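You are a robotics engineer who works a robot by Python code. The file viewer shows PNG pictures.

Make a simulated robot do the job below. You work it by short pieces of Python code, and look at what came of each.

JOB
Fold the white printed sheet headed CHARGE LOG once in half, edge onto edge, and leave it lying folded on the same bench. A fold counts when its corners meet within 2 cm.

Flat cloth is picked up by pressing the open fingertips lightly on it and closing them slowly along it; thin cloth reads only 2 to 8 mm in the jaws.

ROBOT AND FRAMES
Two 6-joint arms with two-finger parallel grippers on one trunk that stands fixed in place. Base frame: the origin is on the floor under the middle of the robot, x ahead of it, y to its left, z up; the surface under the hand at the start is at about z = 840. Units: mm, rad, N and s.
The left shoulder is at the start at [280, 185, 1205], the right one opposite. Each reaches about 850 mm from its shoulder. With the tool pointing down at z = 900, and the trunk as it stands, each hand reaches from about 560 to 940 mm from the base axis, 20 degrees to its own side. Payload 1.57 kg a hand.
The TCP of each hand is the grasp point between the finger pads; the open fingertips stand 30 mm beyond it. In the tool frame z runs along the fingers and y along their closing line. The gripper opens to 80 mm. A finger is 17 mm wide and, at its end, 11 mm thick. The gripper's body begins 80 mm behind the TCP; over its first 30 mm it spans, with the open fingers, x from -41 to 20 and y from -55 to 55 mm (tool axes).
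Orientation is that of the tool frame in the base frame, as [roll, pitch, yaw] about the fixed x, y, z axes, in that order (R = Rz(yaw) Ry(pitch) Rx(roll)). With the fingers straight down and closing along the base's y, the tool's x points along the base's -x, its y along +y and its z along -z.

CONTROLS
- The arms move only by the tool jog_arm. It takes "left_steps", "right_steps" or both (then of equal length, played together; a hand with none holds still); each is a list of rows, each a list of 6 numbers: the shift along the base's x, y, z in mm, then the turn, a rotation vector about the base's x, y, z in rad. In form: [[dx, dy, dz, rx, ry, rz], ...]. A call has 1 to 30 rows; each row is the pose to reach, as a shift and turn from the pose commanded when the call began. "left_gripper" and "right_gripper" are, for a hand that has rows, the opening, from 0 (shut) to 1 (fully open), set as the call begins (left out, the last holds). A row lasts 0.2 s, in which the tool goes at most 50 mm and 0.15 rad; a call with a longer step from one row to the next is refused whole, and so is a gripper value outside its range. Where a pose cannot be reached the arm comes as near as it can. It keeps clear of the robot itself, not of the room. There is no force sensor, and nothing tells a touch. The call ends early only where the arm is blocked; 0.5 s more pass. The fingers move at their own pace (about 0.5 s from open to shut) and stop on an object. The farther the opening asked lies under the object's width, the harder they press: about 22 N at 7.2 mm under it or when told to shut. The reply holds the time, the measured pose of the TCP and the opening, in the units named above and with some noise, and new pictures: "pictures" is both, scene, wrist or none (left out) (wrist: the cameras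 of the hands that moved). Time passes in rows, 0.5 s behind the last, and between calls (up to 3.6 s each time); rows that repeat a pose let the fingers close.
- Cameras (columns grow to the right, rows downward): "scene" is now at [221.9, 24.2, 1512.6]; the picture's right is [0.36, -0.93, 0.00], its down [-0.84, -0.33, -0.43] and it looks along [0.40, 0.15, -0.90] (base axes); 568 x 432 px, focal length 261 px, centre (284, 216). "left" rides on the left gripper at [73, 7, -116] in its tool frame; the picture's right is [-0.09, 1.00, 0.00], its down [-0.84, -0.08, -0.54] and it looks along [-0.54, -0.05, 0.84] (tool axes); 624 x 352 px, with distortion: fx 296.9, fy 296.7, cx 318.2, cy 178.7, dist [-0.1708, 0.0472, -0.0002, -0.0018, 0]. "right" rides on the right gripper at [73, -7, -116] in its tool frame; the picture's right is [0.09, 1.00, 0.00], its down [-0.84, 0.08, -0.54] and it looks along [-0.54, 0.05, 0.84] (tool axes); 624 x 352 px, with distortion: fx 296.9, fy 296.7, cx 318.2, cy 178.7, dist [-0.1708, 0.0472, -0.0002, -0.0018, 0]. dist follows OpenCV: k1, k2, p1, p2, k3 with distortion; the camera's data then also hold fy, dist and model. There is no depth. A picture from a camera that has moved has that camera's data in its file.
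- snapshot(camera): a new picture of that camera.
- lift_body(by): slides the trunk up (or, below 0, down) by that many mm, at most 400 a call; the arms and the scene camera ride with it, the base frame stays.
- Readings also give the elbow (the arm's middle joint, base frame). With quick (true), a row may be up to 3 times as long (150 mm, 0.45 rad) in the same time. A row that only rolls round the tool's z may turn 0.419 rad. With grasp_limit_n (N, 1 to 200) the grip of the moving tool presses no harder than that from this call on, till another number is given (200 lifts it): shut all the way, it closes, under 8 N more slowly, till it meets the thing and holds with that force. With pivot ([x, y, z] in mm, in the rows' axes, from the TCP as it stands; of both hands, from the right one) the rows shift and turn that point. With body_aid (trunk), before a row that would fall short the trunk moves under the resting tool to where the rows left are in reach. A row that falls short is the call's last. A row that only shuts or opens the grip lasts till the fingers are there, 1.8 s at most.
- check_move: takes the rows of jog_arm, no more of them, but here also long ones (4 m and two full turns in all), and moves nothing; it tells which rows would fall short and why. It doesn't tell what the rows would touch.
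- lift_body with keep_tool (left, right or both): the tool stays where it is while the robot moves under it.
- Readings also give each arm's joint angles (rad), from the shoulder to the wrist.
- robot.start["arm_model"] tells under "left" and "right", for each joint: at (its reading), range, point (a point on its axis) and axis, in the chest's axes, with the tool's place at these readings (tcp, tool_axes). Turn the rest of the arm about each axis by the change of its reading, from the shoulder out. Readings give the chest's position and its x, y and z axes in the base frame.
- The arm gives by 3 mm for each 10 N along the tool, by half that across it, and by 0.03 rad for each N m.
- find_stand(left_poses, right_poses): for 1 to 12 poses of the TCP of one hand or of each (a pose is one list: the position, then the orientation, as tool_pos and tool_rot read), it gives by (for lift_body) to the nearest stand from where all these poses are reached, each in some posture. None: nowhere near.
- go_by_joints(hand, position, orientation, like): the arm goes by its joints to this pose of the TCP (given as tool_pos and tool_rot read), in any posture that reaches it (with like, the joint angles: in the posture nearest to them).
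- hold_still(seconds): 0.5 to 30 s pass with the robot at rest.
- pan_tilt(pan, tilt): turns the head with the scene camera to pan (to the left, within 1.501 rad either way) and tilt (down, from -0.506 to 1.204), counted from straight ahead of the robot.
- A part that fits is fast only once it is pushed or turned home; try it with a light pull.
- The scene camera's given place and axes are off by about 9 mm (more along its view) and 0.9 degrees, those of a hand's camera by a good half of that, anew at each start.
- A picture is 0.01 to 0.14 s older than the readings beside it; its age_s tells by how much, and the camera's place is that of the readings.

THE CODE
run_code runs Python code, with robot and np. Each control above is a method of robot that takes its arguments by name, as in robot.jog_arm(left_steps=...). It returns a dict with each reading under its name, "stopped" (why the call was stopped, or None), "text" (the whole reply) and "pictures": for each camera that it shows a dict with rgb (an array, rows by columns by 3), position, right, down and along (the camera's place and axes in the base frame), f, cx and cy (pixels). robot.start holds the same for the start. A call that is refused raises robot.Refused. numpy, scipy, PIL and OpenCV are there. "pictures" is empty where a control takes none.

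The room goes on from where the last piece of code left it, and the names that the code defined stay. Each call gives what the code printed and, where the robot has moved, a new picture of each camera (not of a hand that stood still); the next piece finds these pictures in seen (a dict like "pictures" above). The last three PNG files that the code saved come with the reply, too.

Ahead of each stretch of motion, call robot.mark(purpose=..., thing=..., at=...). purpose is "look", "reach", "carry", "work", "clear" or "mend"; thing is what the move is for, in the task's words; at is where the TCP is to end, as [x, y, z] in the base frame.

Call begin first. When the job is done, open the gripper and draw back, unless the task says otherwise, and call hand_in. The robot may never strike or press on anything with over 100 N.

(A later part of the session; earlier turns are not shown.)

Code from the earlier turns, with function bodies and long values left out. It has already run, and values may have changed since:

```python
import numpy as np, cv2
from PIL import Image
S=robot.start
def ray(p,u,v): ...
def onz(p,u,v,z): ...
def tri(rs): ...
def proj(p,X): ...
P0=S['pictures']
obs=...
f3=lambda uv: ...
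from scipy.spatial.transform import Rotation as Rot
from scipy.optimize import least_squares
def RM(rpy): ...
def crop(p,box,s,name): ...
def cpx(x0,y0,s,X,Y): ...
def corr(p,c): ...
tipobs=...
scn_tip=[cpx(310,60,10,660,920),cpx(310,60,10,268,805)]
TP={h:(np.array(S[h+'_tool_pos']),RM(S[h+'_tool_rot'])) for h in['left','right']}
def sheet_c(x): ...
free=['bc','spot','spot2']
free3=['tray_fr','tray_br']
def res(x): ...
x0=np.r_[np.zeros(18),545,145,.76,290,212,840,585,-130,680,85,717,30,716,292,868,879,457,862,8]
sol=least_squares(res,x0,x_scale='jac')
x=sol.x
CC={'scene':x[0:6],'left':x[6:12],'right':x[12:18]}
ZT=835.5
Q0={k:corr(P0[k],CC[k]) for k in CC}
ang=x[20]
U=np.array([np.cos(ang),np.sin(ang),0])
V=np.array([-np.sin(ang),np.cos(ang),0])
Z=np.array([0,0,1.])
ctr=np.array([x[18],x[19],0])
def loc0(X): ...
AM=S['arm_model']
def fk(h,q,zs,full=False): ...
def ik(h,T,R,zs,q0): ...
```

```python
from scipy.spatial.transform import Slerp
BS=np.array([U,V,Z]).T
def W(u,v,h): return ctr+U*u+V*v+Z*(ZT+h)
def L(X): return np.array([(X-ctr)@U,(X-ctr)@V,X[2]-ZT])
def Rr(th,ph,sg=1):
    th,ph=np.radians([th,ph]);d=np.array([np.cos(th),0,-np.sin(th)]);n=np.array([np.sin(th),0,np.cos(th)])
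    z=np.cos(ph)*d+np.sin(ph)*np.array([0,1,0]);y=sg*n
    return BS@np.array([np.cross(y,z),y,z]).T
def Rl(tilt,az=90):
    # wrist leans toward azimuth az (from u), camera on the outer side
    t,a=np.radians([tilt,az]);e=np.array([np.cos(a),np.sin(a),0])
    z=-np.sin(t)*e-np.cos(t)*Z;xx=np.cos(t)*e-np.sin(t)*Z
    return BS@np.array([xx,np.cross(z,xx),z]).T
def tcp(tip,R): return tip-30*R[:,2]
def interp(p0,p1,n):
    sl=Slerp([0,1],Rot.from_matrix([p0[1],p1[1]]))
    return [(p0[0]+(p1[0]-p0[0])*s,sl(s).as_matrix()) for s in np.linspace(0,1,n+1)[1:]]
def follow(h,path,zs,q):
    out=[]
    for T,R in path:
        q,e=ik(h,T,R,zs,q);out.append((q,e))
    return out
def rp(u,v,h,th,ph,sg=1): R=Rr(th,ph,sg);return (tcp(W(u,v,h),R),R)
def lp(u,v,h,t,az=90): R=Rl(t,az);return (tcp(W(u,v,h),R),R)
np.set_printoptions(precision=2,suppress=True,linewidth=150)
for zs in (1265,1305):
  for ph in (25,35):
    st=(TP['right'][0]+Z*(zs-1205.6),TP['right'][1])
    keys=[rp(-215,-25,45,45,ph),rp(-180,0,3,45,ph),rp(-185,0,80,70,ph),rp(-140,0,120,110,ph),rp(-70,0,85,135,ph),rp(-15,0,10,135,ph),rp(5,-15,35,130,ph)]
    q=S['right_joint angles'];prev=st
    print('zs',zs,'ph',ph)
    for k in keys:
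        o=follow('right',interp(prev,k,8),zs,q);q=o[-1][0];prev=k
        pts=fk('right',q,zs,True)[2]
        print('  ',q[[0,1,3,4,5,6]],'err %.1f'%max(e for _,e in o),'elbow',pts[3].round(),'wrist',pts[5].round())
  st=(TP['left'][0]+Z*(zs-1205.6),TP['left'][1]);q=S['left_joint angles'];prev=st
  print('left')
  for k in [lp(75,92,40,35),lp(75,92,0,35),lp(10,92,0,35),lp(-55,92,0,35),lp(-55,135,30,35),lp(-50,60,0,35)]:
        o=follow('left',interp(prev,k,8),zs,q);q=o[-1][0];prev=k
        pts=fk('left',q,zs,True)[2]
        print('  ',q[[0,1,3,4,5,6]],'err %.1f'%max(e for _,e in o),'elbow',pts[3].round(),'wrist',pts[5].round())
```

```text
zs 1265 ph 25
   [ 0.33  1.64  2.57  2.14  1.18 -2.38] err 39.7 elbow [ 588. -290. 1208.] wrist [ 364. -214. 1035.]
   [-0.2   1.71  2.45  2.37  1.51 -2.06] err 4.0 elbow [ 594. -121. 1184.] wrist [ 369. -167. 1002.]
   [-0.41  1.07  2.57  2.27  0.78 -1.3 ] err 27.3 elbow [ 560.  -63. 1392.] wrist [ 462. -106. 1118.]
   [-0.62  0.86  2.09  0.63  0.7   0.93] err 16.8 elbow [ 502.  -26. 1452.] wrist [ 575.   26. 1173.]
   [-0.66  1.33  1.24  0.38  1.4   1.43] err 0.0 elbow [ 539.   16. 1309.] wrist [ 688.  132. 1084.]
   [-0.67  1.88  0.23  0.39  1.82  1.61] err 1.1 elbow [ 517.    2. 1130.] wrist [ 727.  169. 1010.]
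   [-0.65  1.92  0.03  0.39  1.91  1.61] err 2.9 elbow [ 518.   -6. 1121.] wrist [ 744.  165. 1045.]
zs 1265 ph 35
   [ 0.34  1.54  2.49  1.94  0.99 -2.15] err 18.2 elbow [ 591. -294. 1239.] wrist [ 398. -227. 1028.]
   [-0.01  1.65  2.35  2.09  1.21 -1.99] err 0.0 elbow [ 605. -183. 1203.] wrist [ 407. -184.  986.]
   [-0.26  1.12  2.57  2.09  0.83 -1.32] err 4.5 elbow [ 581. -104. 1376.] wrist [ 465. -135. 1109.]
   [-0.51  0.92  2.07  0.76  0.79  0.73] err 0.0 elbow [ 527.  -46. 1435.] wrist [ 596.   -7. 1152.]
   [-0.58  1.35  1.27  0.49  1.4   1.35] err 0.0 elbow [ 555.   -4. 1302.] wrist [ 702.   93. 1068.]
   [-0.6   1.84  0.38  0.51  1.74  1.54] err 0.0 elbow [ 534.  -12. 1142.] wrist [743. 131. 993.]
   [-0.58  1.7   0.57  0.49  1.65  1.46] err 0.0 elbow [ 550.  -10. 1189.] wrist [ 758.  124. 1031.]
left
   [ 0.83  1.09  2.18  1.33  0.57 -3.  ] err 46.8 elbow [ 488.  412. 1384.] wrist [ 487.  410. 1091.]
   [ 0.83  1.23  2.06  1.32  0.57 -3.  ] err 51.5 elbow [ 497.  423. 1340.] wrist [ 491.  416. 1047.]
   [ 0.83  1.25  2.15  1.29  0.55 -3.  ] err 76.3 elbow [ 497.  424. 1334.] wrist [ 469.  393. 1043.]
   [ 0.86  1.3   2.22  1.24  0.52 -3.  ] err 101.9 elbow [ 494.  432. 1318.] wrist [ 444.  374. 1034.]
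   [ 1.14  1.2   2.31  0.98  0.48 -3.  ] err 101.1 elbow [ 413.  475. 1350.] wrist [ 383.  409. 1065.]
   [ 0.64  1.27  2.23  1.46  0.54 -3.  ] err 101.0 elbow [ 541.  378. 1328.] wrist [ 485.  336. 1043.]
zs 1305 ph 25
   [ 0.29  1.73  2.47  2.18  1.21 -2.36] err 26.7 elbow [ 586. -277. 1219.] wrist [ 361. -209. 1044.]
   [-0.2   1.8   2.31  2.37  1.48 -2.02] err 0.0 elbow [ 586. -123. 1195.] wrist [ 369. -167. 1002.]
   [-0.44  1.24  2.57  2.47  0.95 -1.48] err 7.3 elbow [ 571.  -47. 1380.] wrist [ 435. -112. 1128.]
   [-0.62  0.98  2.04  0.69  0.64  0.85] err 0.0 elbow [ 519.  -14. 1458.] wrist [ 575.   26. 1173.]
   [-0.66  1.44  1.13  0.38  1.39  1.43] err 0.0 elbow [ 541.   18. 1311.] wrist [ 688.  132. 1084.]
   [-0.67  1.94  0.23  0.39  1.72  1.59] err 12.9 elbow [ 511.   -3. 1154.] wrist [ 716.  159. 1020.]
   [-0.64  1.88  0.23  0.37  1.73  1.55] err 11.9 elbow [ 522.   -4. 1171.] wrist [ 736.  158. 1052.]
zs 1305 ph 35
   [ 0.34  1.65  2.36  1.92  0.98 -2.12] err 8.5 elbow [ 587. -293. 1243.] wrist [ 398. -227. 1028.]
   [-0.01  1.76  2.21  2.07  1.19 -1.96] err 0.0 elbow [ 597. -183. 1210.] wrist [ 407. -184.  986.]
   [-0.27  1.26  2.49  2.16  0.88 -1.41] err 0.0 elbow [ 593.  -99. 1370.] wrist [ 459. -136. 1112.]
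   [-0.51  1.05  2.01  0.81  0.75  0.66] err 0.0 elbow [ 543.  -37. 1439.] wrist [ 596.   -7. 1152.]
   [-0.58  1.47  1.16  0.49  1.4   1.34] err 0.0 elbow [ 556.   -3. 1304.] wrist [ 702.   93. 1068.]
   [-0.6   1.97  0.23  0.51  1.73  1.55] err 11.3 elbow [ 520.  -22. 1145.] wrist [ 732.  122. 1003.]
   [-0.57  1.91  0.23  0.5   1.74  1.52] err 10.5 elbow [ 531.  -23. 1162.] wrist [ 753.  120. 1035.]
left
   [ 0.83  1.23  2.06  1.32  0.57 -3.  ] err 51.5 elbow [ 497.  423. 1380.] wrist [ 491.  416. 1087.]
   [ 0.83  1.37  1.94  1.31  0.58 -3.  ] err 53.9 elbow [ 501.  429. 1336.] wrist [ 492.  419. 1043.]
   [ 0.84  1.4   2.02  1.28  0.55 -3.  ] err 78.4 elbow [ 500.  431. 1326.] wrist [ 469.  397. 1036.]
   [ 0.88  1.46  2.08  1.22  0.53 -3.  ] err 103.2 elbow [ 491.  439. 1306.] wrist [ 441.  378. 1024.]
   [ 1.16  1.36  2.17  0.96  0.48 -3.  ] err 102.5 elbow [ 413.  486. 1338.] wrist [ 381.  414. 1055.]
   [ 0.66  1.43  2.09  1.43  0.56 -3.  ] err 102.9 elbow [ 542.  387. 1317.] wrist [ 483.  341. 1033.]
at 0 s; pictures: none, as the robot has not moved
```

```python
def Rl(tilt,az=90):
    t,a=np.radians([tilt,az]);e=np.array([np.cos(a),np.sin(a),0])
    z=-np.sin(t)*e-np.cos(t)*Z;xx=-(np.cos(t)*e-np.sin(t)*Z)
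    return BS@np.array([xx,np.cross(z,xx),z]).T
def p6(p): return list(map(float,p[0]))+list(map(float,Rot.from_matrix(p[1]).as_euler('xyz')))
ph=35
rk=[rp(-185,0,60,58,ph),rp(-190,0,10,47,ph),rp(-180,0,2,45,ph),rp(-178,0,35,54,ph),rp(-170,0,65,68,ph),rp(-157,0,95,92,ph),rp(-135,0,105,120,ph),rp(-90,0,88,135,ph),rp(-42,0,45,137,ph),rp(-18,0,8,135,ph),rp(10,-15,35,122,ph)]
lk=[lp(65,92,40,42),lp(65,92,0,42),lp(-3,92,0,42),lp(-70,92,0,42),lp(-70,135,30,42),lp(-50,60,0,42)]
for zs in (1255,1285):
  print('zs',zs)
  for h,keys in(('right',rk),('left',lk)):
    q=S[h+'_joint angles'];prev=(TP[h][0]+Z*(zs-1205.6),TP[h][1]);print(h)
    for k in keys:
        o=follow(h,interp(prev,k,8),zs,q);q=o[-1][0];prev=k
        pts=fk(h,q,zs,True)[2]
        print('  ',q[[0,1,3,4,5,6]],'err %.1f'%max(e for _,e in o),'elbow',pts[3].round(),'wrist',pts[5].round())
print(robot.find_stand(right_poses=[p6(k) for k in rk]))
print(robot.find_stand(left_poses=[p6(k) for k in lk]))
print(robot.find_stand(left_poses=[p6(k) for k in lk],right_poses=[p6(k) for k in rk]))
```

```text
zs 1255
right
   [-0.13  1.31  2.57  2.13  1.04 -1.7 ] err 13.8 elbow [ 604. -142. 1307.] wrist [ 438. -164. 1066.]
   [ 0.02  1.6   2.43  2.1   1.18 -2.02] err 3.7 elbow [ 608. -192. 1209.] wrist [ 403. -188.  998.]
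   [-0.01  1.63  2.38  2.09  1.22 -2.  ] err 0.0 elbow [ 606. -183. 1200.] wrist [ 407. -184.  985.]
   [-0.13  1.42  2.51  2.17  1.13 -1.81] err 0.0 elbow [ 608. -142. 1269.] wrist [ 426. -166. 1039.]
   [-0.29  1.13  2.55  2.13  0.88 -1.35] err 0.0 elbow [ 580.  -96. 1362.] wrist [ 465. -130. 1094.]
   [-0.45  0.9   2.35  1.36  0.58 -0.12] err 0.0 elbow [ 532.  -65. 1433.] wrist [ 537.  -63. 1139.]
   [-0.54  1.02  1.89  0.61  0.96  0.98] err 0.0 elbow [ 537.  -33. 1397.] wrist [ 623.   19. 1121.]
   [-0.58  1.28  1.41  0.49  1.35  1.31] err 0.0 elbow [ 553.   -8. 1317.] wrist [ 688.   79. 1071.]
   [-0.59  1.54  0.93  0.49  1.56  1.44] err 0.0 elbow [ 554.   -1. 1230.] wrist [ 727.  116. 1023.]
   [-0.6   1.76  0.55  0.5   1.67  1.5 ] err 0.0 elbow [ 542.   -7. 1160.] wrist [740. 129. 991.]
   [-0.57  1.5   0.91  0.51  1.4   1.3 ] err 0.0 elbow [ 559.   -7. 1242.] wrist [ 744.  112. 1048.]
left
   [ 0.98  1.18  2.36  1.79  0.73 -0.59] err 0.0 elbow [ 457.  448. 1348.] wrist [ 413.  383. 1065.]
   [ 0.98  1.31  2.26  1.83  0.74 -0.64] err 0.0 elbow [ 463.  456. 1305.] wrist [ 413.  383. 1025.]
   [ 1.07  1.41  2.42  2.03  0.79 -1.02] err 0.0 elbow [ 440.  474. 1273.] wrist [ 364.  336. 1025.]
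   [ 1.25  1.56  2.54  2.2   0.81 -1.44] err 0.0 elbow [ 383.  497. 1222.] wrist [ 315.  290. 1025.]
   [ 1.54  1.4   2.57  1.99  0.55 -1.42] err 3.0 elbow [ 292.  515. 1276.] wrist [ 285.  325. 1052.]
   [ 0.93  1.54  2.52  2.24  0.99 -1.21] err 2.6 elbow [ 477.  450. 1230.] wrist [ 351.  281. 1025.]
zs 1285
right
   [-0.15  1.4   2.52  2.19  1.08 -1.75] err 4.0 elbow [ 607. -136. 1306.] wrist [ 430. -162. 1073.]
   [ 0.02  1.68  2.33  2.09  1.17 -2.  ] err 0.0 elbow [ 603. -192. 1213.] wrist [ 403. -188.  998.]
   [-0.01  1.71  2.28  2.08  1.2  -1.98] err 0.0 elbow [ 601. -183. 1205.] wrist [ 407. -184.  985.]
   [-0.13  1.51  2.42  2.17  1.13 -1.81] err 0.0 elbow [ 608. -142. 1269.] wrist [ 426. -166. 1039.]
   [-0.29  1.24  2.48  2.16  0.9  -1.39] err 0.0 elbow [ 589.  -93. 1357.] wrist [ 465. -130. 1094.]
   [-0.45  1.    2.3   1.45  0.57 -0.22] err 0.0 elbow [ 547.  -57. 1433.] wrist [ 537.  -63. 1139.]
   [-0.54  1.11  1.85  0.63  0.93  0.95] err 0.0 elbow [ 546.  -27. 1401.] wrist [ 623.   19. 1121.]
   [-0.58  1.36  1.34  0.5   1.33  1.3 ] err 0.0 elbow [ 556.   -6. 1319.] wrist [ 688.   79. 1071.]
   [-0.59  1.65  0.8   0.49  1.58  1.45] err 0.0 elbow [ 550.   -3. 1225.] wrist [ 727.  116. 1023.]
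   [-0.6   1.95  0.23  0.51  1.77  1.56] err 3.8 elbow [ 522.  -21. 1131.] wrist [737. 126. 995.]
   [-0.57  1.97  0.03  0.52  1.82  1.5 ] err 14.6 elbow [ 524.  -28. 1126.] wrist [ 759.  123. 1037.]
left
   [ 0.98  1.28  2.28  1.82  0.74 -0.63] err 0.0 elbow [ 462.  455. 1345.] wrist [ 413.  383. 1065.]
   [ 0.98  1.41  2.17  1.84  0.74 -0.66] err 0.0 elbow [ 464.  459. 1304.] wrist [ 413.  383. 1025.]
   [ 1.07  1.5   2.33  2.03  0.79 -1.02] err 0.0 elbow [ 440.  474. 1273.] wrist [ 364.  336. 1025.]
   [ 1.25  1.64  2.44  2.18  0.8  -1.42] err 0.0 elbow [ 381.  494. 1226.] wrist [ 315.  290. 1025.]
   [ 1.53  1.49  2.49  2.04  0.56 -1.46] err 0.0 elbow [ 293.  515. 1276.] wrist [ 285.  322. 1055.]
   [ 0.93  1.62  2.42  2.23  0.98 -1.19] err 0.0 elbow [ 475.  447. 1233.] wrist [ 351.  281. 1025.]
{'stopped': None, 'text': 'by: None', 'by': None, 'pictures': {}}
{'stopped': None, 'text': 'by: 100.0', 'by': 100.0, 'pictures': {}}
{'stopped': None, 'text': 'by: None', 'by': None, 'pictures': {}}
at 0 s; pictures: scene
```

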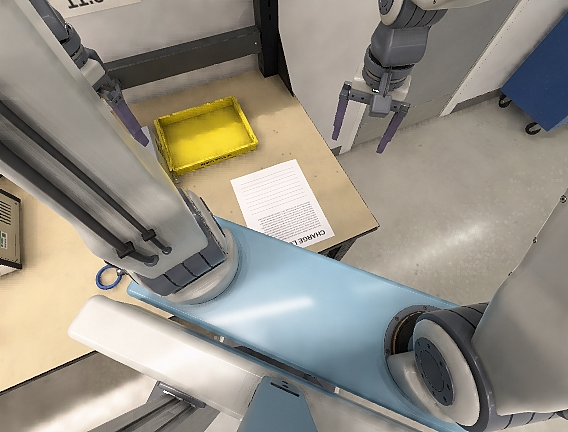

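```python
for k in rk: print('R',L(k[0]+30*k[1][:,2]),robot.find_stand(right_poses=[p6(k)])['by'])
for k in lk: print('L',L(k[0]+30*k[1][:,2]),robot.find_stand(left_poses=[p6(k)])['by'])
for u in (-40,-25,-10):
  for th in (125,135):
    print(u,th,robot.find_stand(right_poses=[p6(rp(-180,0,2,45,35)),p6(rp(u,0,8,th,35))])['by'],robot.find_stand(left_poses=[p6(lp(-70,92,0,42))],right_poses=[p6(rp(u,0,8,th,35))])['by'])
```

```text
R [-185.    0.   60.] 100.0
R [-190.    0.   10.] 100.0
R [-180.    0.    2.] 0.0
R [-178.   -0.   35.] 100.0
R [-170.    0.   65.] 100.0
R [-157.   -0.   95.] 0.0
R [-135.    0.  105.] 0.0
R [-90.  -0.  88.] 0.0
R [-42.   0.  45.] -200.0
R [-18.  -0.   8.] -200.0
R [ 10. -15.  35.] -100.0
L [65. 92. 40.] 0.0
L [65. 92.  0.] 0.0
L [-3. 92.  0.] 0.0
L [-70.  92.   0.] 100.0
L [-70. 135.  30.] 100.0
L [-50.  60.   0.] 100.0
-40 125 0.0 100.0
-40 135 0.0 None
-25 125 0.0 None
-25 135 0.0 None
-10 125 0.0 None
-10 135 None None
at 0 s; pictures: scene
```

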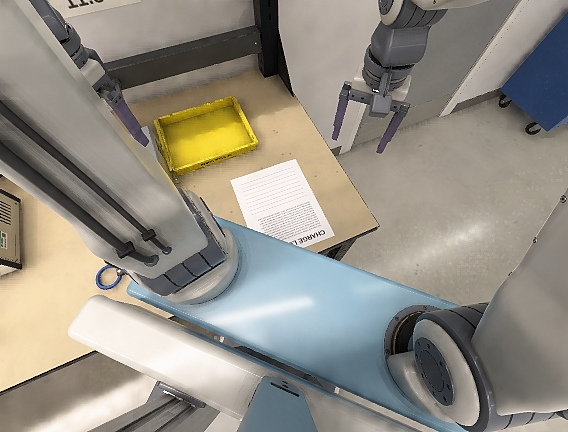

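```python
CMD={h:(np.array([280.5,0,1205.6])+np.array(AM[h]['tcp']),RM([np.pi,0,np.pi])) for h in['left','right']}
def rows(h,path,dz=0):
    T0,R0=CMD[h]
    return [list(map(float,np.r_[T-Z*dz-T0,Rot.from_matrix(R@R0.T).as_rotvec()])) for T,R in path]
def plan(ph=38,tl=42,us=75,az=90,s2=-135,the=133):
    l=lambda s,h=0,v=92:lp(us+s,v,h,tl,az)
    K=[(l(0,40),rp(-188,-10,70,62,ph)),
       (l(0),rp(-186,0,45,55,ph)),
       (l(-68),rp(-188,0,10,47,ph)),
       (l(-68),rp(-180,0,2,45,ph)),
       (l(-72),rp(-176,0,35,55,ph)),(l(-80),rp(-168,0,65,70,ph)),(l(-95),rp(-157,0,95,92,ph)),(l(-115),rp(-135,0,105,120,ph)),
       (l(s2+5),rp(s2+45,0,88,the,ph)),(l(s2),rp(s2+93,0,45,the,ph)),(l(s2),rp(s2+117,0,8,the,ph)),
       (l(s2+10,30,135),rp(s2+117,0,8,the,ph)),(l(s2+10,0,60),rp(s2+117,0,8,the,ph)),(l(s2+10,0,60),rp(s2+145,-15,35,120,ph))]
    return K
for by in (45,60,75):
    K=plan()
    r=robot.check_move(left_steps=rows('left',[k[0] for k in K],by),right_steps=rows('right',[k[1] for k in K],by))
    print(by,r['text'])
```

```text
45 right hand would fall short: row 1, 2 (row 1: joint 3 at its end (1 is at the shoulder); short by 85.0 mm and 0.279 rad; another posture of the arm reaches the last pose; with body_aid the robot looks for a place from which the rows are in reach)
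60 right hand would fall short: row 1 (row 1: joint 3 at its end (1 is at the shoulder); short by 72.0 mm and 0.227 rad; another posture of the arm reaches the last pose; with body_aid the robot looks for a place from which the rows are in reach)
75 every row is in reach
at 0 s; pictures: scene
```

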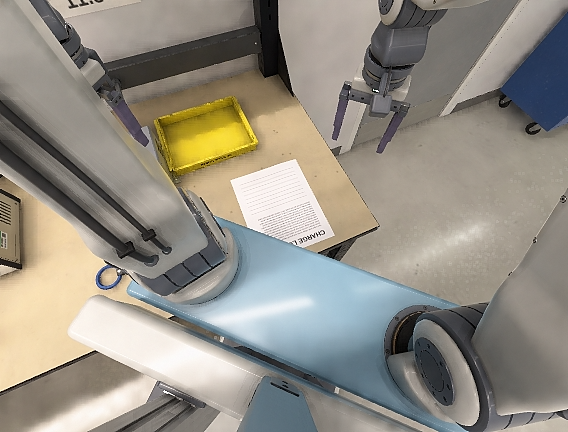

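```python
from scipy.interpolate import PchipInterpolator, CubicSpline
from scipy.spatial.transform import RotationSpline
def smooth(h,keys,n,ts=None,start=None,ease=True):
    ks=[start or CMD[h]]+list(keys)
    P=np.array([k[0] for k in ks]);Rs=Rot.from_matrix([k[1] for k in ks])
    if ts is None:
        d=np.linalg.norm(np.diff(P,axis=0),axis=1)+250*(Rs[1:]*Rs[:-1].inv()).magnitude()+1e-3
        ts=np.r_[0,np.cumsum(d)]/d.sum()
    s=np.linspace(0,1,n+1)[1:]
    if ease: s=0.5*s+0.5*(3*s**2-2*s**3)
    s=np.clip(s,0,1)
    if len(ks)==2:
        return [(P[0]+(P[1]-P[0])*a,Slerp([0,1],Rs)(a).as_matrix()) for a in s]
    cp=PchipInterpolator(ts,P);rv=PchipInterpolator(ts,(Rs*Rs[len(ks)//2].inv()).as_rotvec())
    return [(cp(a),(Rot.from_rotvec(rv(a))*Rs[len(ks)//2]).as_matrix()) for a in s]
def steps(h,path,start=None):
    ks=[start or CMD[h]]+list(path)
    return max(np.linalg.norm(a[0]-b[0]) for a,b in zip(ks,ks[1:])),max(Rot.from_matrix(a[1]@b[1].T).magnitude() for a,b in zip(ks,ks[1:]))
for by in (50,60,70,80,90):
    K=plan()
    K=[(K[0][0],rp(-130,-70,150,88,35))]+K
    r=robot.check_move(left_steps=rows('left',[k[0] for k in K],by),right_steps=rows('right',[k[1] for k in K],by))
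    print(by,r['text'])
by=70
st={h:(CMD[h][0]+Z*by,CMD[h][1]) for h in CMD}
pr=smooth('right',[rp(-125,-65,160,85,30),rp(-186,-15,55,56,38)],14,start=st['right'])
pl=smooth('left',[lp(75,87,35,42)],14,start=st['left'])
print(steps('right',pr,st['right']),steps('left',pl,st['left']))
print(robot.check_move(left_steps=rows('left',pl,by),right_steps=rows('right',pr,by))['text'])
for h,p in(('right',pr),('left',pl)):
    for (q,e),k in zip(follow(h,p,1205.6+by,S[h+'_joint angles']),p): print(h,L(k[0]+30*k[1][:,2]).round(),q[[0,1,3,4,5,6]],round(e,1))
```

```text
50 every row is in reach
60 every row is in reach
70 every row is in reach
80 every row is in reach
90 every row is in reach
(np.float64(30.891932352335488), 0.15009194715942079) (np.float64(33.53620090395639), 0.21176618264536146)
every row is in reach
right [ -55. -141.  325.] [-0.51  0.33  1.94  0.04  0.92  0.59] 0.0
right [ -62. -134.  309.] [-0.5   0.37  1.95  0.1   0.92  0.65] 0.0
right [ -70. -126.  290.] [-0.47  0.41  1.98  0.17  0.9   0.7 ] 0.0
right [ -79. -116.  268.] [-0.44  0.45  2.03  0.27  0.85  0.72] 0.0
right [ -88. -105.  244.] [-0.41  0.49  2.09  0.4   0.78  0.69] 0.0
right [-98. -93. 220.] [-0.38  0.54  2.17  0.57  0.7   0.59] 0.0
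right [-109.  -81.  194.] [-0.34  0.6   2.24  0.78  0.62  0.4 ] 0.0
right [-121.  -69.  169.] [-0.32  0.68  2.31  1.03  0.58  0.12] 0.0
right [-133.  -58.  144.] [-0.29  0.77  2.36  1.29  0.56 -0.22] 0.0
right [-145.  -47.  121.] [-0.25  0.88  2.42  1.6   0.6  -0.64] 0.0
right [-157.  -37.  100.] [-0.2   1.01  2.47  1.84  0.7  -1.03] 0.0
right [-168.  -28.   82.] [-0.14  1.15  2.49  1.97  0.82 -1.34] 0.0
right [-178.  -21.   66.] [-0.07  1.28  2.49  2.02  0.92 -1.57] 0.0
right [-186.  -15.   55.] [-0.01  1.39  2.47  2.02  0.99 -1.73] 0.0
left [108. 266. 349.] [ 0.96  0.04  2.25  0.01  0.9  -0.88] 0.0
left [105. 256. 330.] [ 0.95  0.09  2.26  0.04  0.88 -0.76] 0.0
left [101. 243. 308.] [ 0.94  0.17  2.27  0.08  0.85 -0.63] 0.0
left [ 97. 229. 283.] [ 0.93  0.25  2.28  0.14  0.81 -0.51] 0.0
left [ 93. 214. 256.] [ 0.93  0.35  2.29  0.23  0.77 -0.4 ] 0.0
left [ 89. 197. 227.] [ 0.93  0.45  2.29  0.35  0.72 -0.32] 0.0
left [ 86. 180. 198.] [ 0.94  0.56  2.3   0.5   0.66 -0.28] 0.0
left [ 83. 163. 169.] [ 0.95  0.68  2.3   0.69  0.62 -0.28] 0.0
left [ 80. 146. 141.] [ 0.96  0.79  2.31  0.91  0.59 -0.33] 0.0
left [ 79. 131. 114.] [ 0.97  0.9   2.31  1.15  0.59 -0.41] 0.0
left [ 77. 117.  89.] [ 0.97  1.01  2.3   1.37  0.61 -0.48] 0.0
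left [ 76. 105.  68.] [ 0.97  1.11  2.29  1.56  0.65 -0.54] 0.0
left [75. 95. 49.] [ 0.96  1.19  2.28  1.71  0.7  -0.57] 0.0
left [75. 87. 35.] [ 0.95  1.26  2.27  1.81  0.74 -0.58] 0.0
at 0 s; pictures: scene
```

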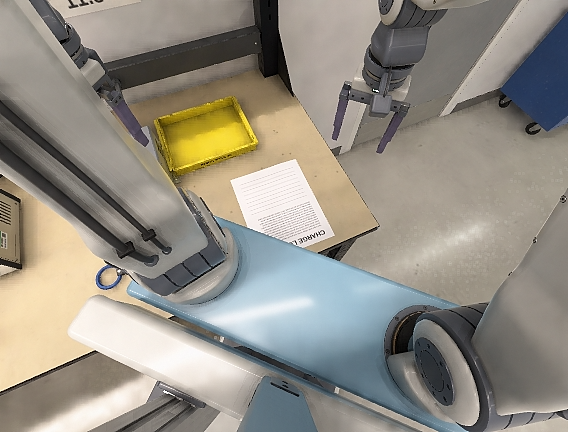

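```python
LOG=[]
def show(r):
    print('t',r['time'],'stopped',r['stopped'],'chest',r.get('chest position'))
    for h in('left','right'):
        if h+'_tool_pos' not in r: continue
        T=np.array(r[h+'_tool_pos']);R=RM(r[h+'_tool_rot'])
        print(h,'tip',L(T+30*R[:,2]),'err',BS.T@(T-CMD[h][0]),'rot err mrad',1000*BS.T@Rot.from_matrix(R@CMD[h][1].T).as_rotvec(),'open',r[h+'_opening'],'q',r[h+'_joint angles'])
def go(left=None,right=None,lg=None,rg=None,pictures='both',**kw):
    a={}
    if left is not None: a['left_steps']=rows('left',left)
    if right is not None: a['right_steps']=rows('right',right)
    c=robot.check_move(**a)
    if 'every row is in reach' not in c['text']: print('NOT RUN',c['text']);return None
    if lg is not None: a['left_gripper']=lg
    if rg is not None: a['right_gripper']=rg
    if pictures: a['pictures']=pictures
    r=robot.jog_arm(**a,**kw)
    if left is not None: CMD['left']=left[-1]
    if right is not None: CMD['right']=right[-1]
    LOG.append(r);show(r)
    if r['stopped']: print(r['text'])
    return r
hov=lp(75,87,35,42)
robot.mark(purpose='reach',thing='white printed sheet headed CHARGE LOG',at=[float(a) for a in hov[0]])
r=robot.lift_body(by=70)
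print(r['text'])
dz=r['chest position'][2]-1205.6
for h in CMD: CMD[h]=(CMD[h][0]+Z*70,CMD[h][1])
show(r)
pr=smooth('right',[rp(-125,-65,160,85,30),rp(-186,-10,55,56,38)],21)
pl=smooth('left',[hov],21)
print(steps('right',pr),steps('left',pl))
if abs(dz-70)<3: r1=go(pl,pr,lg=50/80)
```

```text
time: 1.4
left_tool_pos: [439.7, 422.6, 1226.2]
left_tool_rot: [3.141, 0.0, 3.141]
left_opening: 79.8
left_joint angles: [0.981, -0.003, 0.0, 2.236, 0.0, 0.909, -0.979]
left_elbow: [299.2, 213.0, 1600.2]
right_tool_pos: [609.5, 5.6, 1202.0]
right_tool_rot: [3.141, -0.001, 3.141]
right_opening: 80.0
right_joint angles: [-0.525, 0.293, 0.0, 1.943, 0.0, 0.904, 0.524]
right_elbow: [391.7, -120.0, 1577.6]
trunk travel left (down, up): [-870.0, 120.0]
chest position: [280.1, 0.6, 1274.5]
chest axes: [[1.0, 0.0, -0.0002], [0.0, 1.0, -0.0001], [0.0002, 0.0001, 1.0]]
head pan, tilt: [0.37, 1.131]
t 1.4 stopped None chest [280.1, 0.6, 1274.5]
left tip [111.56 273.82 360.7 ] err [ 0.49  0.09 -3.  ] rot err mrad [ 0.43 -0.41 -0.59] open 79.8 q [0.981, -0.003, 0.0, 2.236, 0.0, 0.909, -0.979]
right tip [ -49.95 -146.45  336.5 ] err [ 0.36 -0.06 -1.3 ] rot err mrad [ 1.12  0.32 -0.59] open 80.0 q [-0.525, 0.293, 0.0, 1.943, 0.0, 0.904, 0.524]
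(np.float64(20.68597931945668), 0.10107020947109115) (np.float64(22.438915237498396), 0.1416917627657487)
t 6.1 stopped None chest [280.0, 0.7, 1274.4]
left tip [75.86 86.78 34.48] err [ 0.84 -0.24 -0.49] rot err mrad [1.04 0.44 1.87] open 50.0 q [0.944, 1.251, 0.0, 2.276, 1.815, 0.742, -0.578]
right tip [-184.95   -8.66   53.43] err [ 1.01  1.35 -1.6 ] rot err mrad [-0.6  -2.75  0.43] open 80.0 q [-0.038, 1.4, 0.0, 2.475, 2.042, 1.012, -1.74]
at 6 s; pictures: scene, right, left
```

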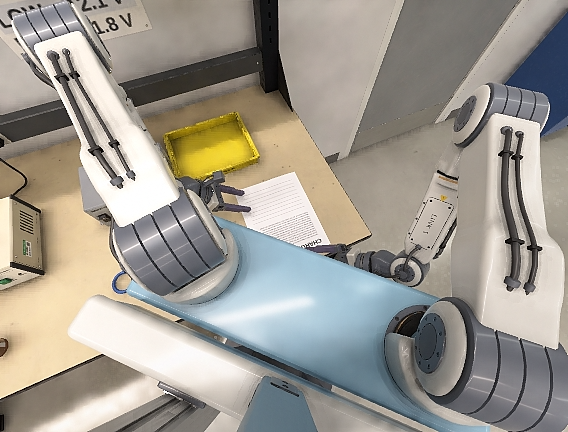

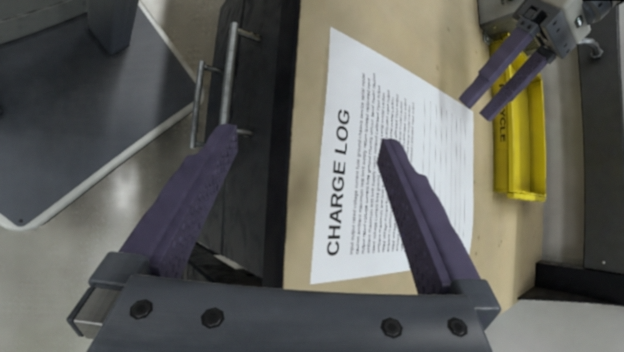

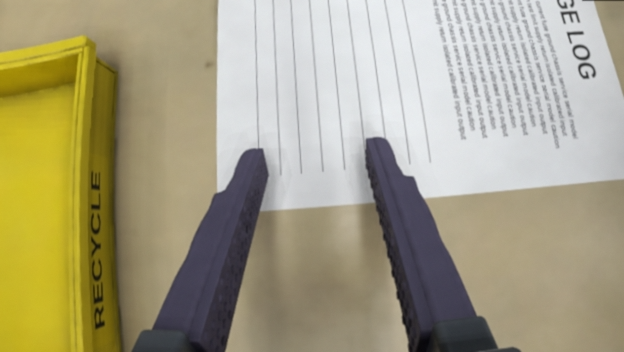

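```python
P1=dict(seen)
def big(P,keys=('scene','right','left'),s=3):
    for k in keys:
        p=P[k];Image.fromarray(p['rgb']).resize((p['rgb'].shape[1]*s,p['rgb'].shape[0]*s),Image.LANCZOS).save(f'{k}.png')
big(P1)
sc=sheet_c(x[18:24])
for k in P1:
    q=corr(P1[k],CC[k]);print(k,{n:((proj(q,X)[0]+.5)*3-.5).round() for n,X in sc.items()})
```

```text
scene {'A': array([703., 575.]), 'B': array([884., 515.]), 'C': array([992., 731.]), 'D': array([791., 810.])}
right {'A': array([1414.,  343.]), 'B': array([1400.,  789.]), 'C': array([914., 871.]), 'D': array([976.,  90.])}
left {'A': array([657., 643.]), 'B': array([ 668., -145.]), 'C': array([1684., -251.]), 'D': array([1902.,  531.])}
at 6 s; pictures: scene.png, right.png, left.png
```

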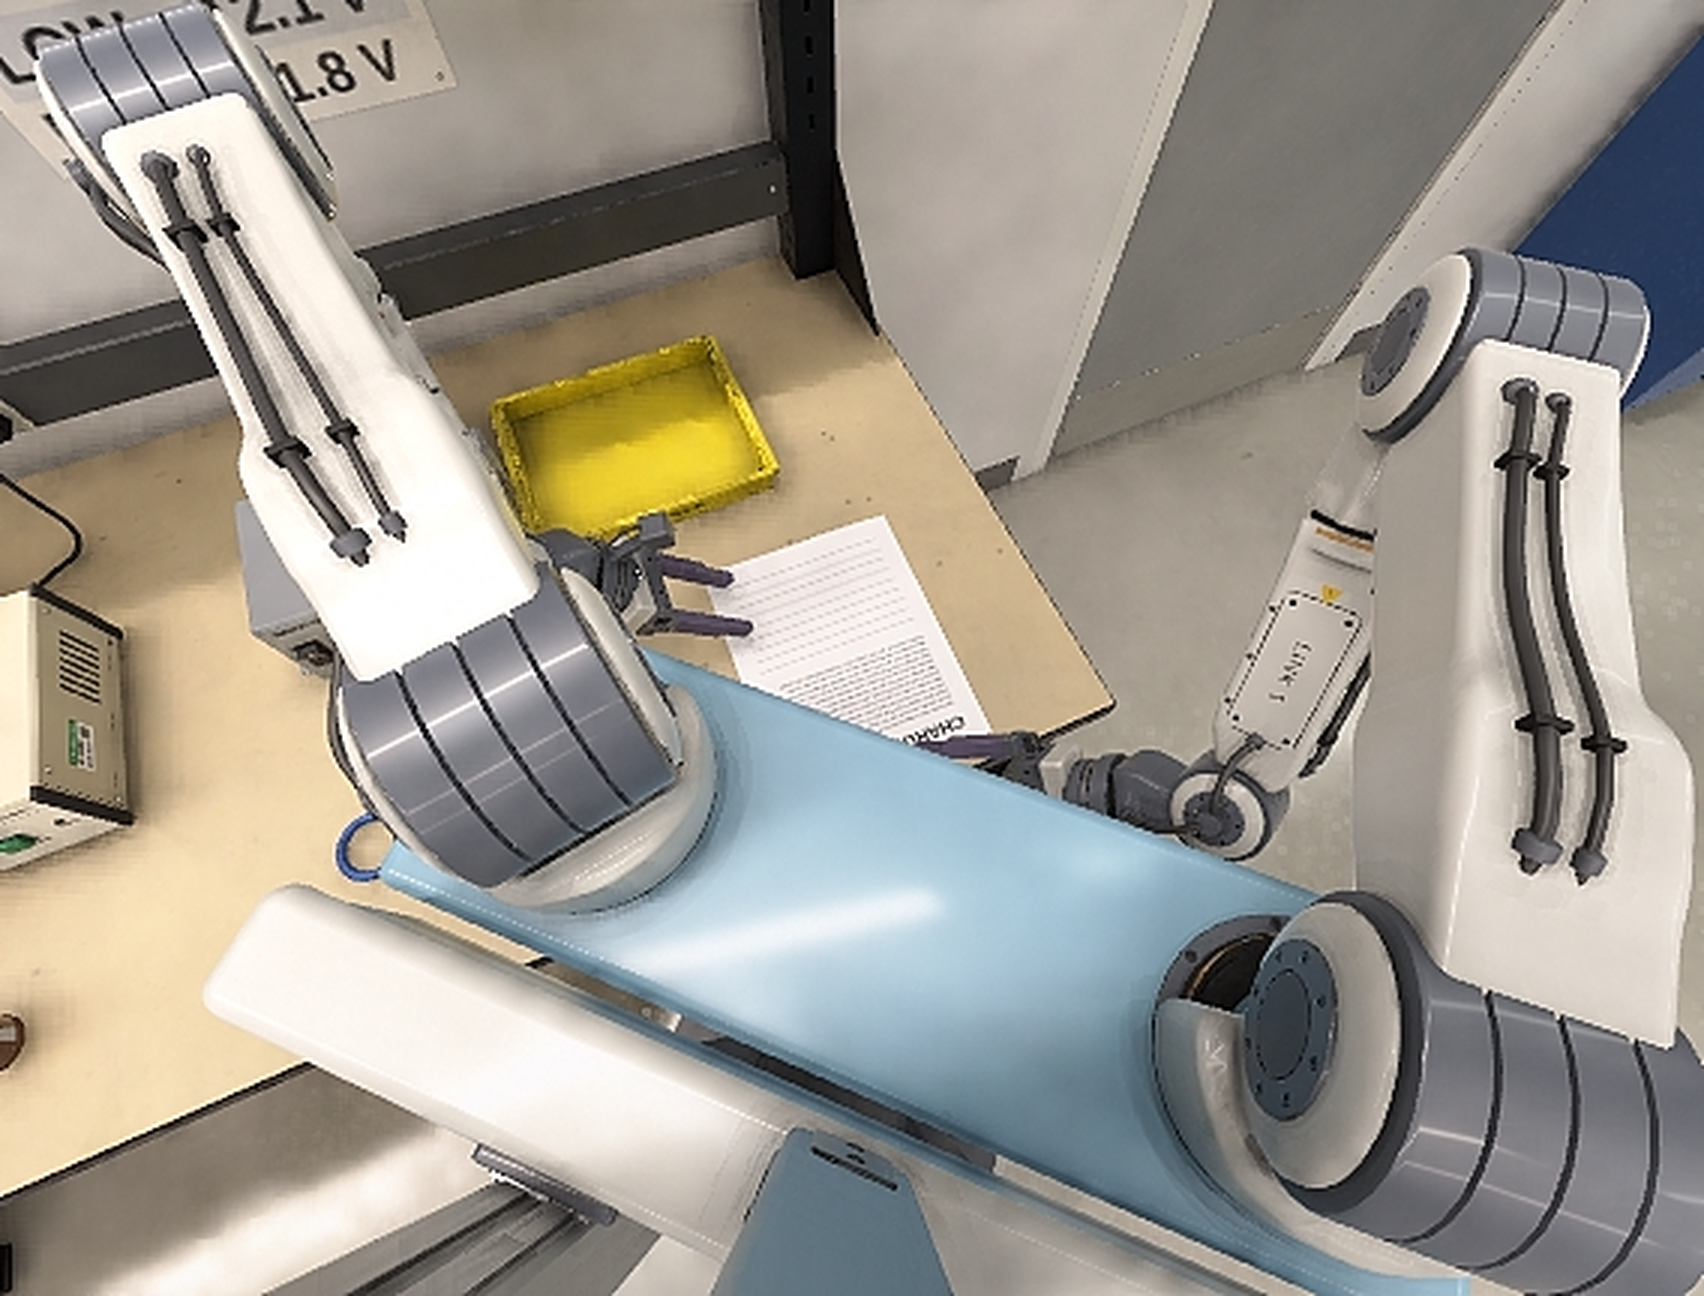

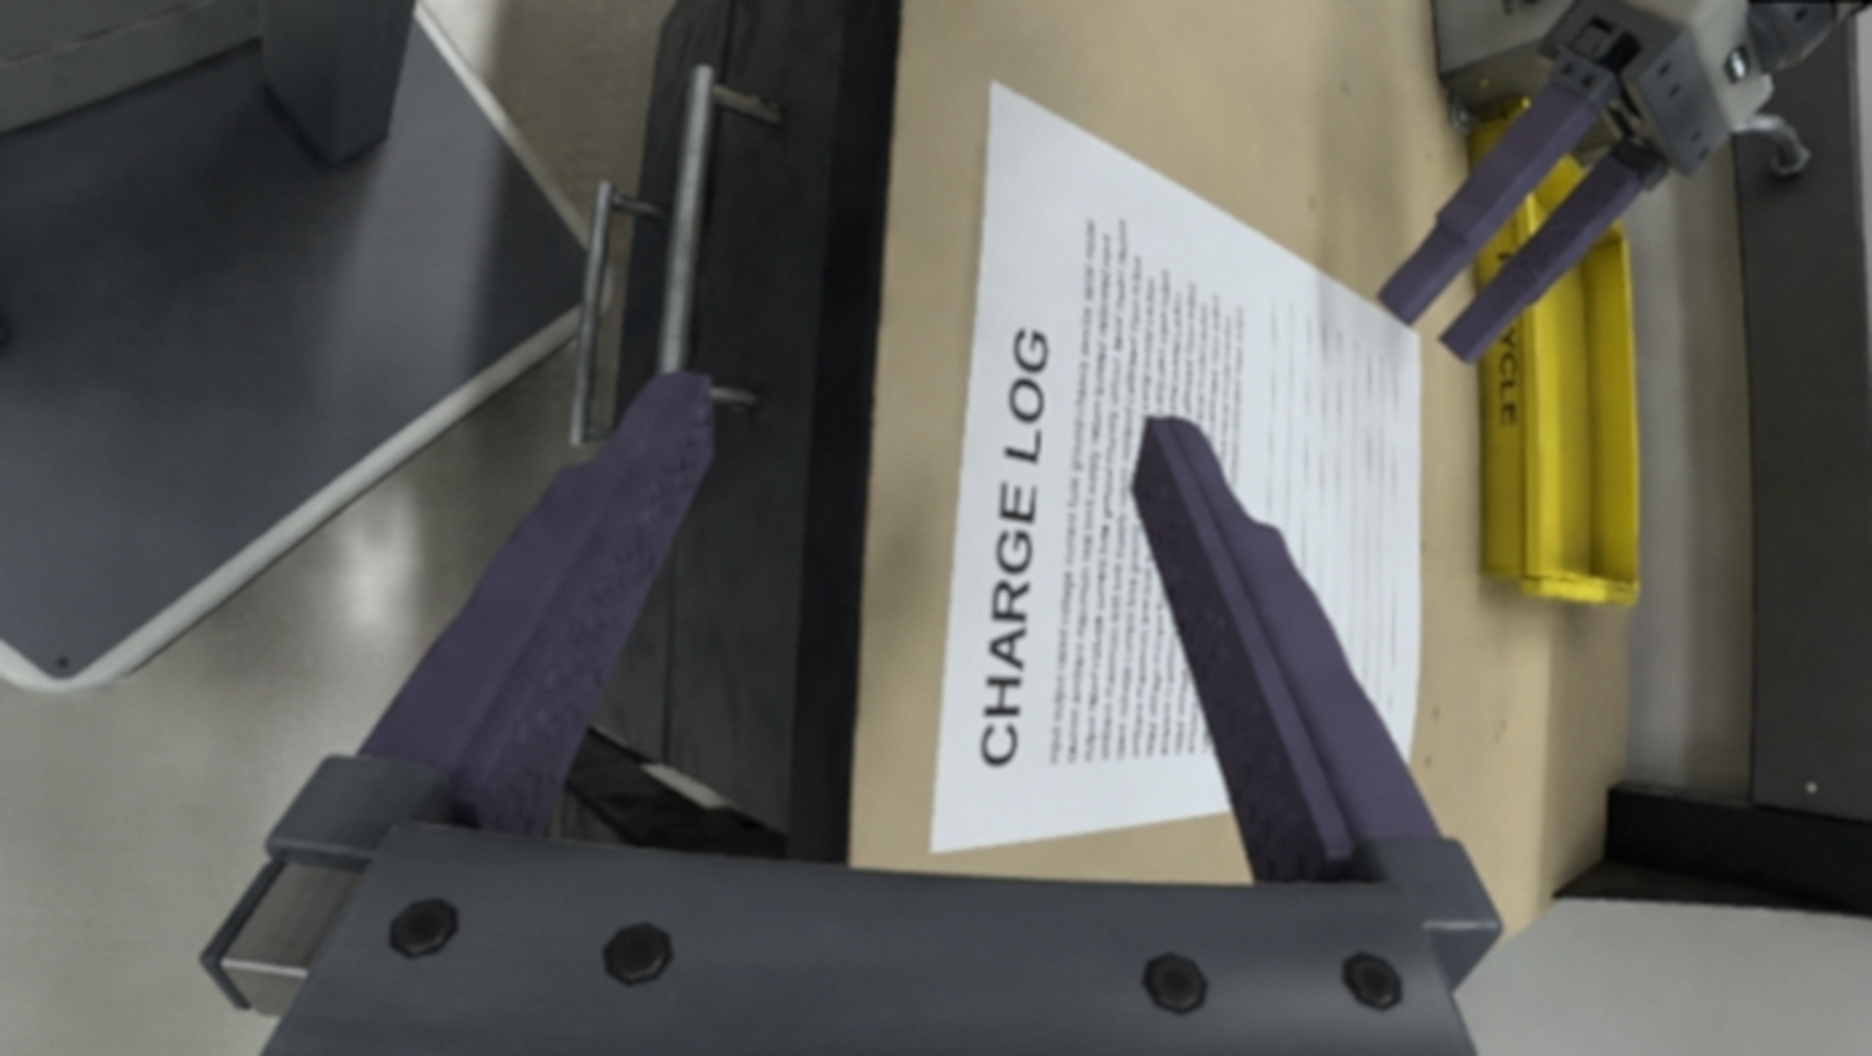

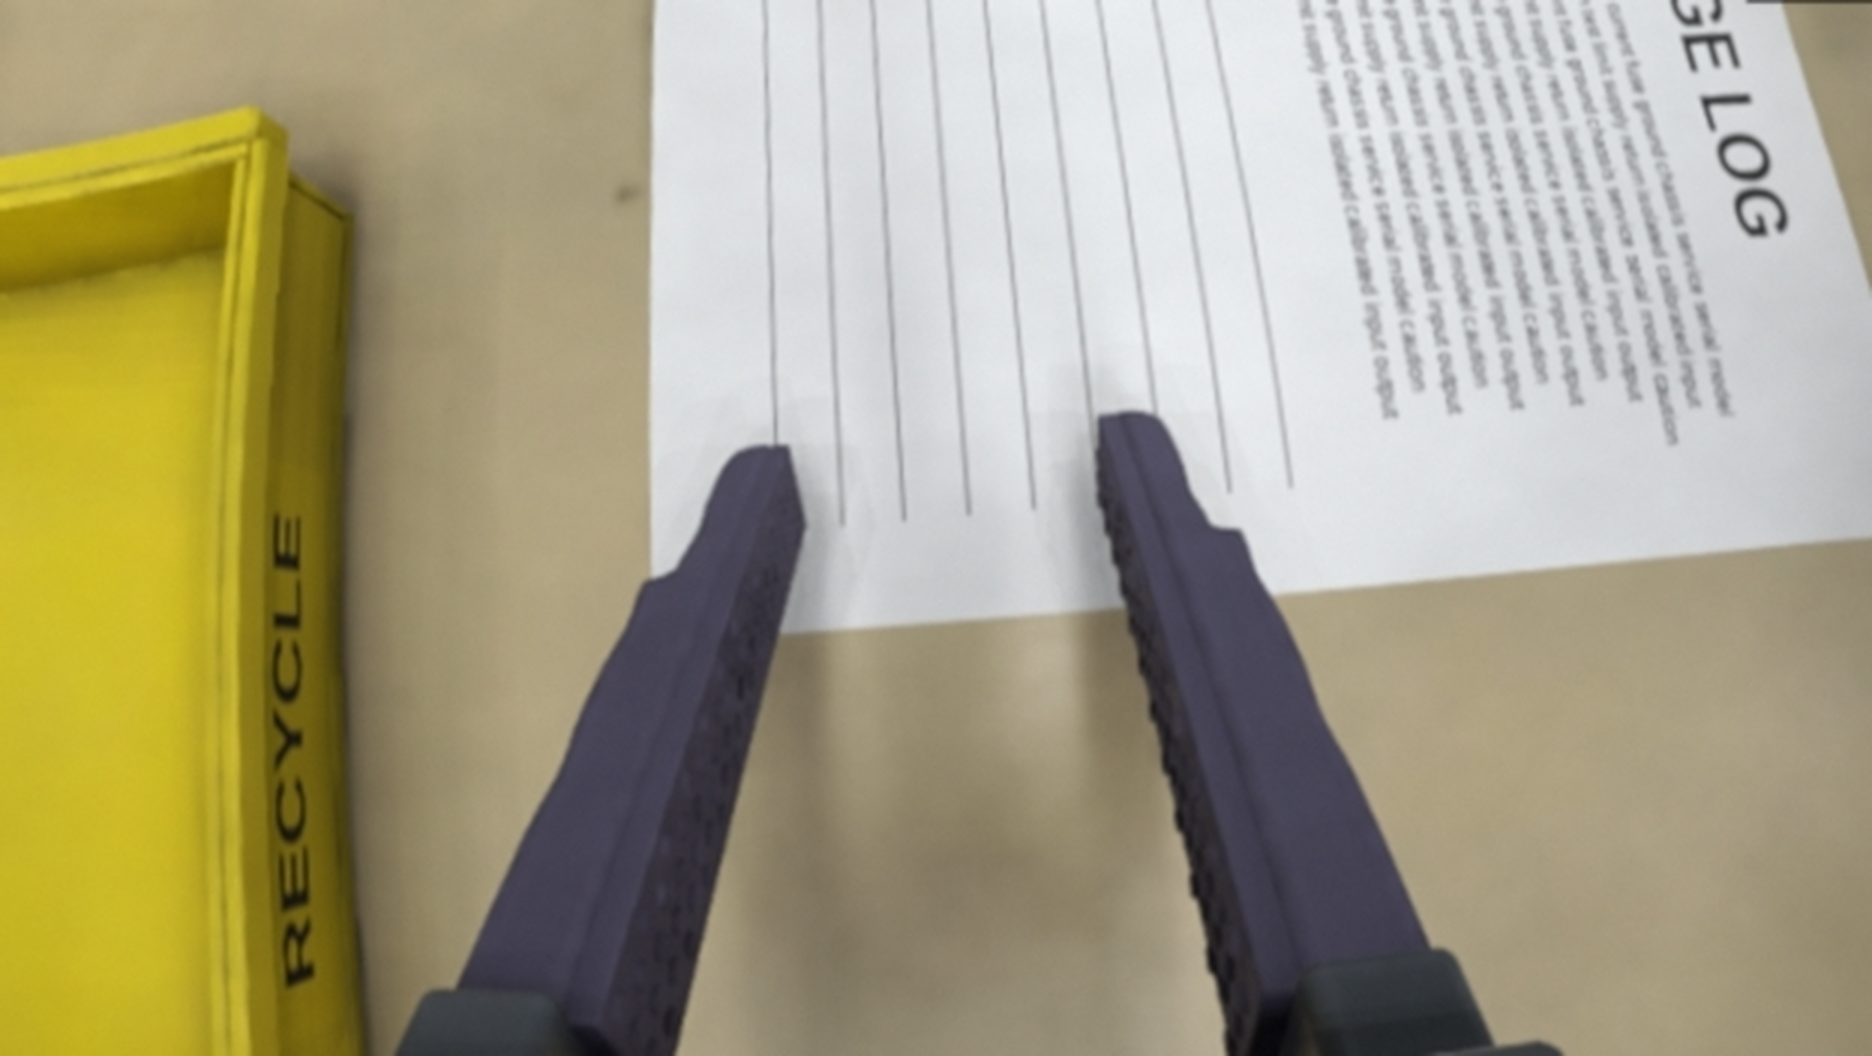

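```python
TP1={h:(np.array(r1[h+'_tool_pos']),RM(r1[h+'_tool_rot'])) for h in['left','right']}
obs1={'D':{'right':(992,80)},'C':{'right':(931,852)},'B':{'scene':(884,516)},'bc':{'scene':(1114,706)},'spot':{'right':(1435,713),'scene':(939,563)},'spot2':{'scene':(999,549)}}
edges1=[('left','AB',[(655,3),(650,300),(652,570)]),('left','AD',[(785,633),(1110,609),(1285,594),(1868,538)]),('left','CD',[(1786,5),(1868,280)]),
        ('right','AB',[(1421,400),(1420,600),(1413,740)]),('right','AD',[(1200,197),(1370,302)]),('right','BC',[(1220,811)])]
def res2(x):
    C={'scene':x[0:6],'left':x[6:12],'right':x[12:18]}
    r=list(res(x[:37]))
    pts=sheet_c(x[18:24]); z=x[23];hw=x[36]
    for i,n in enumerate(free): pts[n]=np.array([x[24+2*i],x[25+2*i],z-1])
    Q={k:corr(P1[k],C[k]) for k in C}
    dl,dr=x[37:40],x[40:43]
    Q['left']['position']=Q['left']['position']+dl;Q['right']['position']=Q['right']['position']+dr
    r+=list(dl/.8)+list(dr/.8)
    for n,o in obs1.items():
        for c,uv in o.items(): r+=list((proj(Q[c],pts[n])[0]-f3(uv))/0.6)
    for c,e,l in edges1:
        a,b=pts[e[0]],pts[e[1]]
        for uv in l:
            o,d=ray(Q[c],*f3(uv));n=np.cross(a-o,b-o);r.append(297*(n@d)/np.linalg.norm(n)/0.7)
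    T,R=TP1['left'];T=T+dl
    tp=np.array([[hw,-25,30],[-hw,-25,30],[hw,25,30]])
    r+=list(((proj(Q['left'],T+tp@R.T)-[f3(a) for a in[(788,445),(805,525),(1099,416)]])/0.7).ravel())
    tp=np.array([[hw,-25,30],[-hw,-25,30]])
    r+=list(((proj(Q['right'],T+tp@R.T)-[f3(a) for a in[(1440,338),(1470,364)]])/1.0).ravel())
    r+=[(x[21]-279.4)/SZ,(x[22]-215.9)/SZ]
    return np.array(r)
for SZ in (50,.3):
    sol=least_squares(res2,np.r_[x,np.zeros(6)],x_scale='jac');x2=sol.x
    np.set_printoptions(precision=3,suppress=True)
    print(x2[:18].reshape(3,6));print(x2[18:24],x2[36:]);print(sol.cost, np.round(sol.fun[86:],1))
    print(np.sqrt(np.diag(np.linalg.inv(sol.jac.T@sol.jac)))[18:24])
np.set_printoptions(precision=1,suppress=True)
CC={'scene':x2[0:6],'left':x2[6:12],'right':x2[12:18]}
print({n:L(X) for n,X in sheet_c(x2[18:24]).items()})
q=corr(P1['right'],CC['right'])
for uv in [(903,5),(878,340),(862,600),(849,860)]: print('bench edge',L(onz(q,*f3(uv),x2[23]-1)))
for uv in [(704,70),(672,370)]:
    o,d=ray(q,*f3(uv));print('handle ray',[L(o+d*s) for s in(250,300,350)])
```

```text
[[15.148  0.944 -3.942 -0.    -0.01   0.005]
 [ 2.626 -4.762 11.4    0.01  -0.006  0.   ]
 [ 0.792  3.532 -3.992  0.005  0.015  0.041]]
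[545.591 144.715   0.755 286.985 213.723 841.74 ] [ 7.782  3.676 -2.029  1.587  0.343 -9.941 -2.605]
3217.969872168752 [  4.6  -2.5   2.    0.4 -12.4  -3.3  -4.8  -5.5  16.6  -2.2   4.   -1.6  -0.2   0.  -41.   36.5 -10.7  -0.4   1.8   1.9  -2.2   0.5   1.9  -0.2
  -0.2  -0.4  -0.9   1.3   1.7   2.6   5.6   8.1  -4.   -5.6  -4.5  -0.3   1.7  -0.5   0.5  -7.9   3.4   8.2   0.9  -9.9 -14.5   0.2  -0. ]
[0.588 0.485 0.002 0.775 0.687 0.728]
[[14.479 -1.352 -0.803 -0.003 -0.008  0.007]
 [ 2.907 -5.645 12.594  0.004 -0.008  0.005]
 [ 1.771  4.385 -4.039  0.01   0.01   0.043]]
[545.549 144.59    0.748 280.439 215.433 842.98 ] [ 7.736  2.424 -2.869  1.311  1.938 -8.762 -1.232]
3267.200145194081 [  3.   -3.6   1.6   2.4 -11.   -1.5  -2.1  -6.1  17.6  -2.4   5.1  -1.1  -0.3   0.3 -41.4  37.2 -11.1  -0.5   1.8   1.8  -2.9  -0.3   1.2   0.2
  -0.3  -0.7  -1.8   1.3   1.    1.9   4.8   7.4  -4.7  -5.8  -3.   -1.1   2.   -0.9   0.8  -7.5   3.    6.6   0.4 -11.5 -14.9   3.5  -1.6]
[0.57  0.48  0.002 0.279 0.274 0.66 ]
{'A': array([139.4, 105.5,   7.5]), 'B': array([ 138.1, -109.9,    7.5]), 'C': array([-142.3, -108.3,    7.5]), 'D': array([-141.1,  107.2,    7.5])}
bench edge [-165.3  123.8    6.5]
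bench edge [-167.6   25.4    6.5]
bench edge [-168.9  -38.8    6.5]
bench edge [-170.  -100.1    6.5]
handle ray [array([-212.8,   92. ,  -10.8]), array([-199.2,  119.4,  -50.3]), array([-185.5,  146.8,  -89.8])]
handle ray [array([-202.6,   21.4,  -41.1]), array([-187. ,   34.7,  -86.7]), array([-171.4,   48.1, -132.2])]
at 6 s; pictures: none, as the robot has not moved
```

```python
obs1['spot']={'scene':(939,563)}
for SZ in (50,.3):
    sol=least_squares(res2,np.r_[x,np.zeros(6)],x_scale='jac',loss='soft_l1',f_scale=2);x2=sol.x
    np.set_printoptions(precision=3,suppress=True)
    print(x2[:18].reshape(3,6));print(x2[18:24],x2[36:]);print(sol.cost, np.round(sol.fun,1))
    print(np.sqrt(np.diag(np.linalg.inv(sol.jac.T@sol.jac)))[18:24])
np.set_printoptions(precision=1,suppress=True)
CC={'scene':x2[0:6],'left':x2[6:12],'right':x2[12:18]}
print({n:L(X) for n,X in sheet_c(x2[18:24]).items()})
q=corr(P1['right'],CC['right'])
for uv in [(903,5),(878,340),(862,600),(849,860)]: print('bench edge',L(onz(q,*f3(uv),x2[23]-1)))
for uv in [(704,70),(672,370)]:
    o,d=ray(q,*f3(uv));print('handle ray',[L(o+d*s) for s in(250,300,350)])
```

```text
[[ 8.528 -0.886 -0.531 -0.005  0.007  0.   ]
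 [ 3.677 -7.305 13.505 -0.005 -0.012  0.011]
 [ 2.179  1.758 -2.11  -0.003  0.01   0.001]]
[544.193 148.119   0.748 278.354 214.15  839.422] [ 7.855  0.319 -0.373 -0.553  0.508 -1.421 -0.061]
113.33686036047143 [ -0.3  -0.3   0.3  -0.    0.1   0.3  -0.5   0.1   1.2  -0.1  -0.3   0.3  -0.   -1.4  -0.    0.2  -0.5  -1.2  -0.2  -0.4  -0.6  -0.1  -0.3   0.5
   0.4   0.   -0.1   0.7   0.4   0.3   0.4   0.2   0.3   0.3   0.3   0.5   0.2   0.6  -0.1  -0.3  -0.   -0.1  -0.   -0.1   0.    0.1   1.9  -1.6
   2.   -2.    1.   -1.7   1.8  -1.    0.4   0.3   0.6   0.6  -1.2  -0.6  -0.5  -0.8   0.5  -0.1   0.7  -0.2   1.7  -0.2  -0.1  -0.5   0.7   0.
   1.2  -2.4   2.3  -0.8  -1.9   1.8   0.7   0.6  -0.4  -0.5   1.6   0.2  -0.3  -0.1   0.4  -0.5  -0.7   0.6  -1.8  -0.1  -0.2  -0.9   0.7   0.7
  -0.4  -0.5   0.1  -1.    0.7   0.6   0.5   1.4  -1.5   0.1   0.5  -0.1   0.2   0.2   0.    0.1  -0.6  -0.1  -1.   -0.9   0.3   0.7   0.8  -2.4
   3.   -1.7   2.2  -8.    3.    7.    7.5 -10.9  -8.4  -0.   -0. ]
[0.692 0.582 0.003 0.903 0.823 0.945]
[[ 7.887 -0.621 -1.204 -0.005  0.009  0.   ]
 [ 3.638 -7.278 13.593 -0.004 -0.011  0.011]
 [ 2.506  1.651 -2.49  -0.004  0.008  0.001]]
[544.729 147.688   0.748 279.341 215.705 838.38 ] [ 7.862  0.46  -0.06  -0.821  0.269 -2.611  0.031]
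115.52721748037882 [ -0.5  -0.3   0.7  -0.2   0.7   0.2  -0.2   0.    0.5   0.3   0.2   0.3  -0.3  -0.9   0.1  -0.3  -0.6  -1.1  -0.2  -0.3  -0.7  -0.1  -0.3   0.5
   0.3  -0.1   0.1   0.8   0.4   0.4   0.3   0.2   0.4   0.4   0.2   0.5   0.2   0.5  -0.1  -0.3  -0.   -0.1  -0.   -0.1   0.    0.1   1.8  -1.6
   2.   -1.9   1.   -1.7   1.9  -1.    0.7   0.3   0.9   0.5  -1.3  -0.7  -0.6  -0.9   0.3  -0.1   0.5  -0.2   1.6  -0.1  -0.1  -0.5   0.9   0.
   1.2  -2.4   2.3  -0.7  -1.9   1.8   0.8   0.6  -0.4  -0.6   1.3   0.2  -0.5  -0.1   0.6  -0.1  -1.    0.3  -3.3   0.   -0.2  -0.9   0.4   1.
  -0.2  -0.7  -0.   -0.9   0.6   0.6   0.4   1.4  -1.5   0.2   0.5  -0.2   0.2   0.2   0.1  -0.1  -0.8   0.   -0.9  -0.9   0.1   0.4   1.   -2.5
   2.9  -1.8   2.3  -8.    2.9   7.5   7.  -10.4  -8.9  -0.2  -0.6]
[0.652 0.587 0.003 0.287 0.3   0.847]
{'A': array([140.3, 108.6,   2.9]), 'B': array([ 139.1, -107.1,    2.9]), 'C': array([-140.2, -105.7,    2.9]), 'D': array([-139.1,  110. ,    2.9])}
bench edge [-168.9  121.2    1.9]
bench edge [-166.6   25.1    1.9]
bench edge [-164.9  -39.6    1.9]
bench edge [-163.  -103.     1.9]
handle ray [array([-214.4,   89.3,  -16.2]), array([-201.3,  115.6,  -56.6]), array([-188.2,  141.9,  -97.1])]
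handle ray [array([-202.4,   18. ,  -43.9]), array([-187. ,   30. ,  -89.9]), array([-171.5,   42. , -135.9])]
at 6 s; pictures: none, as the robot has not moved
```

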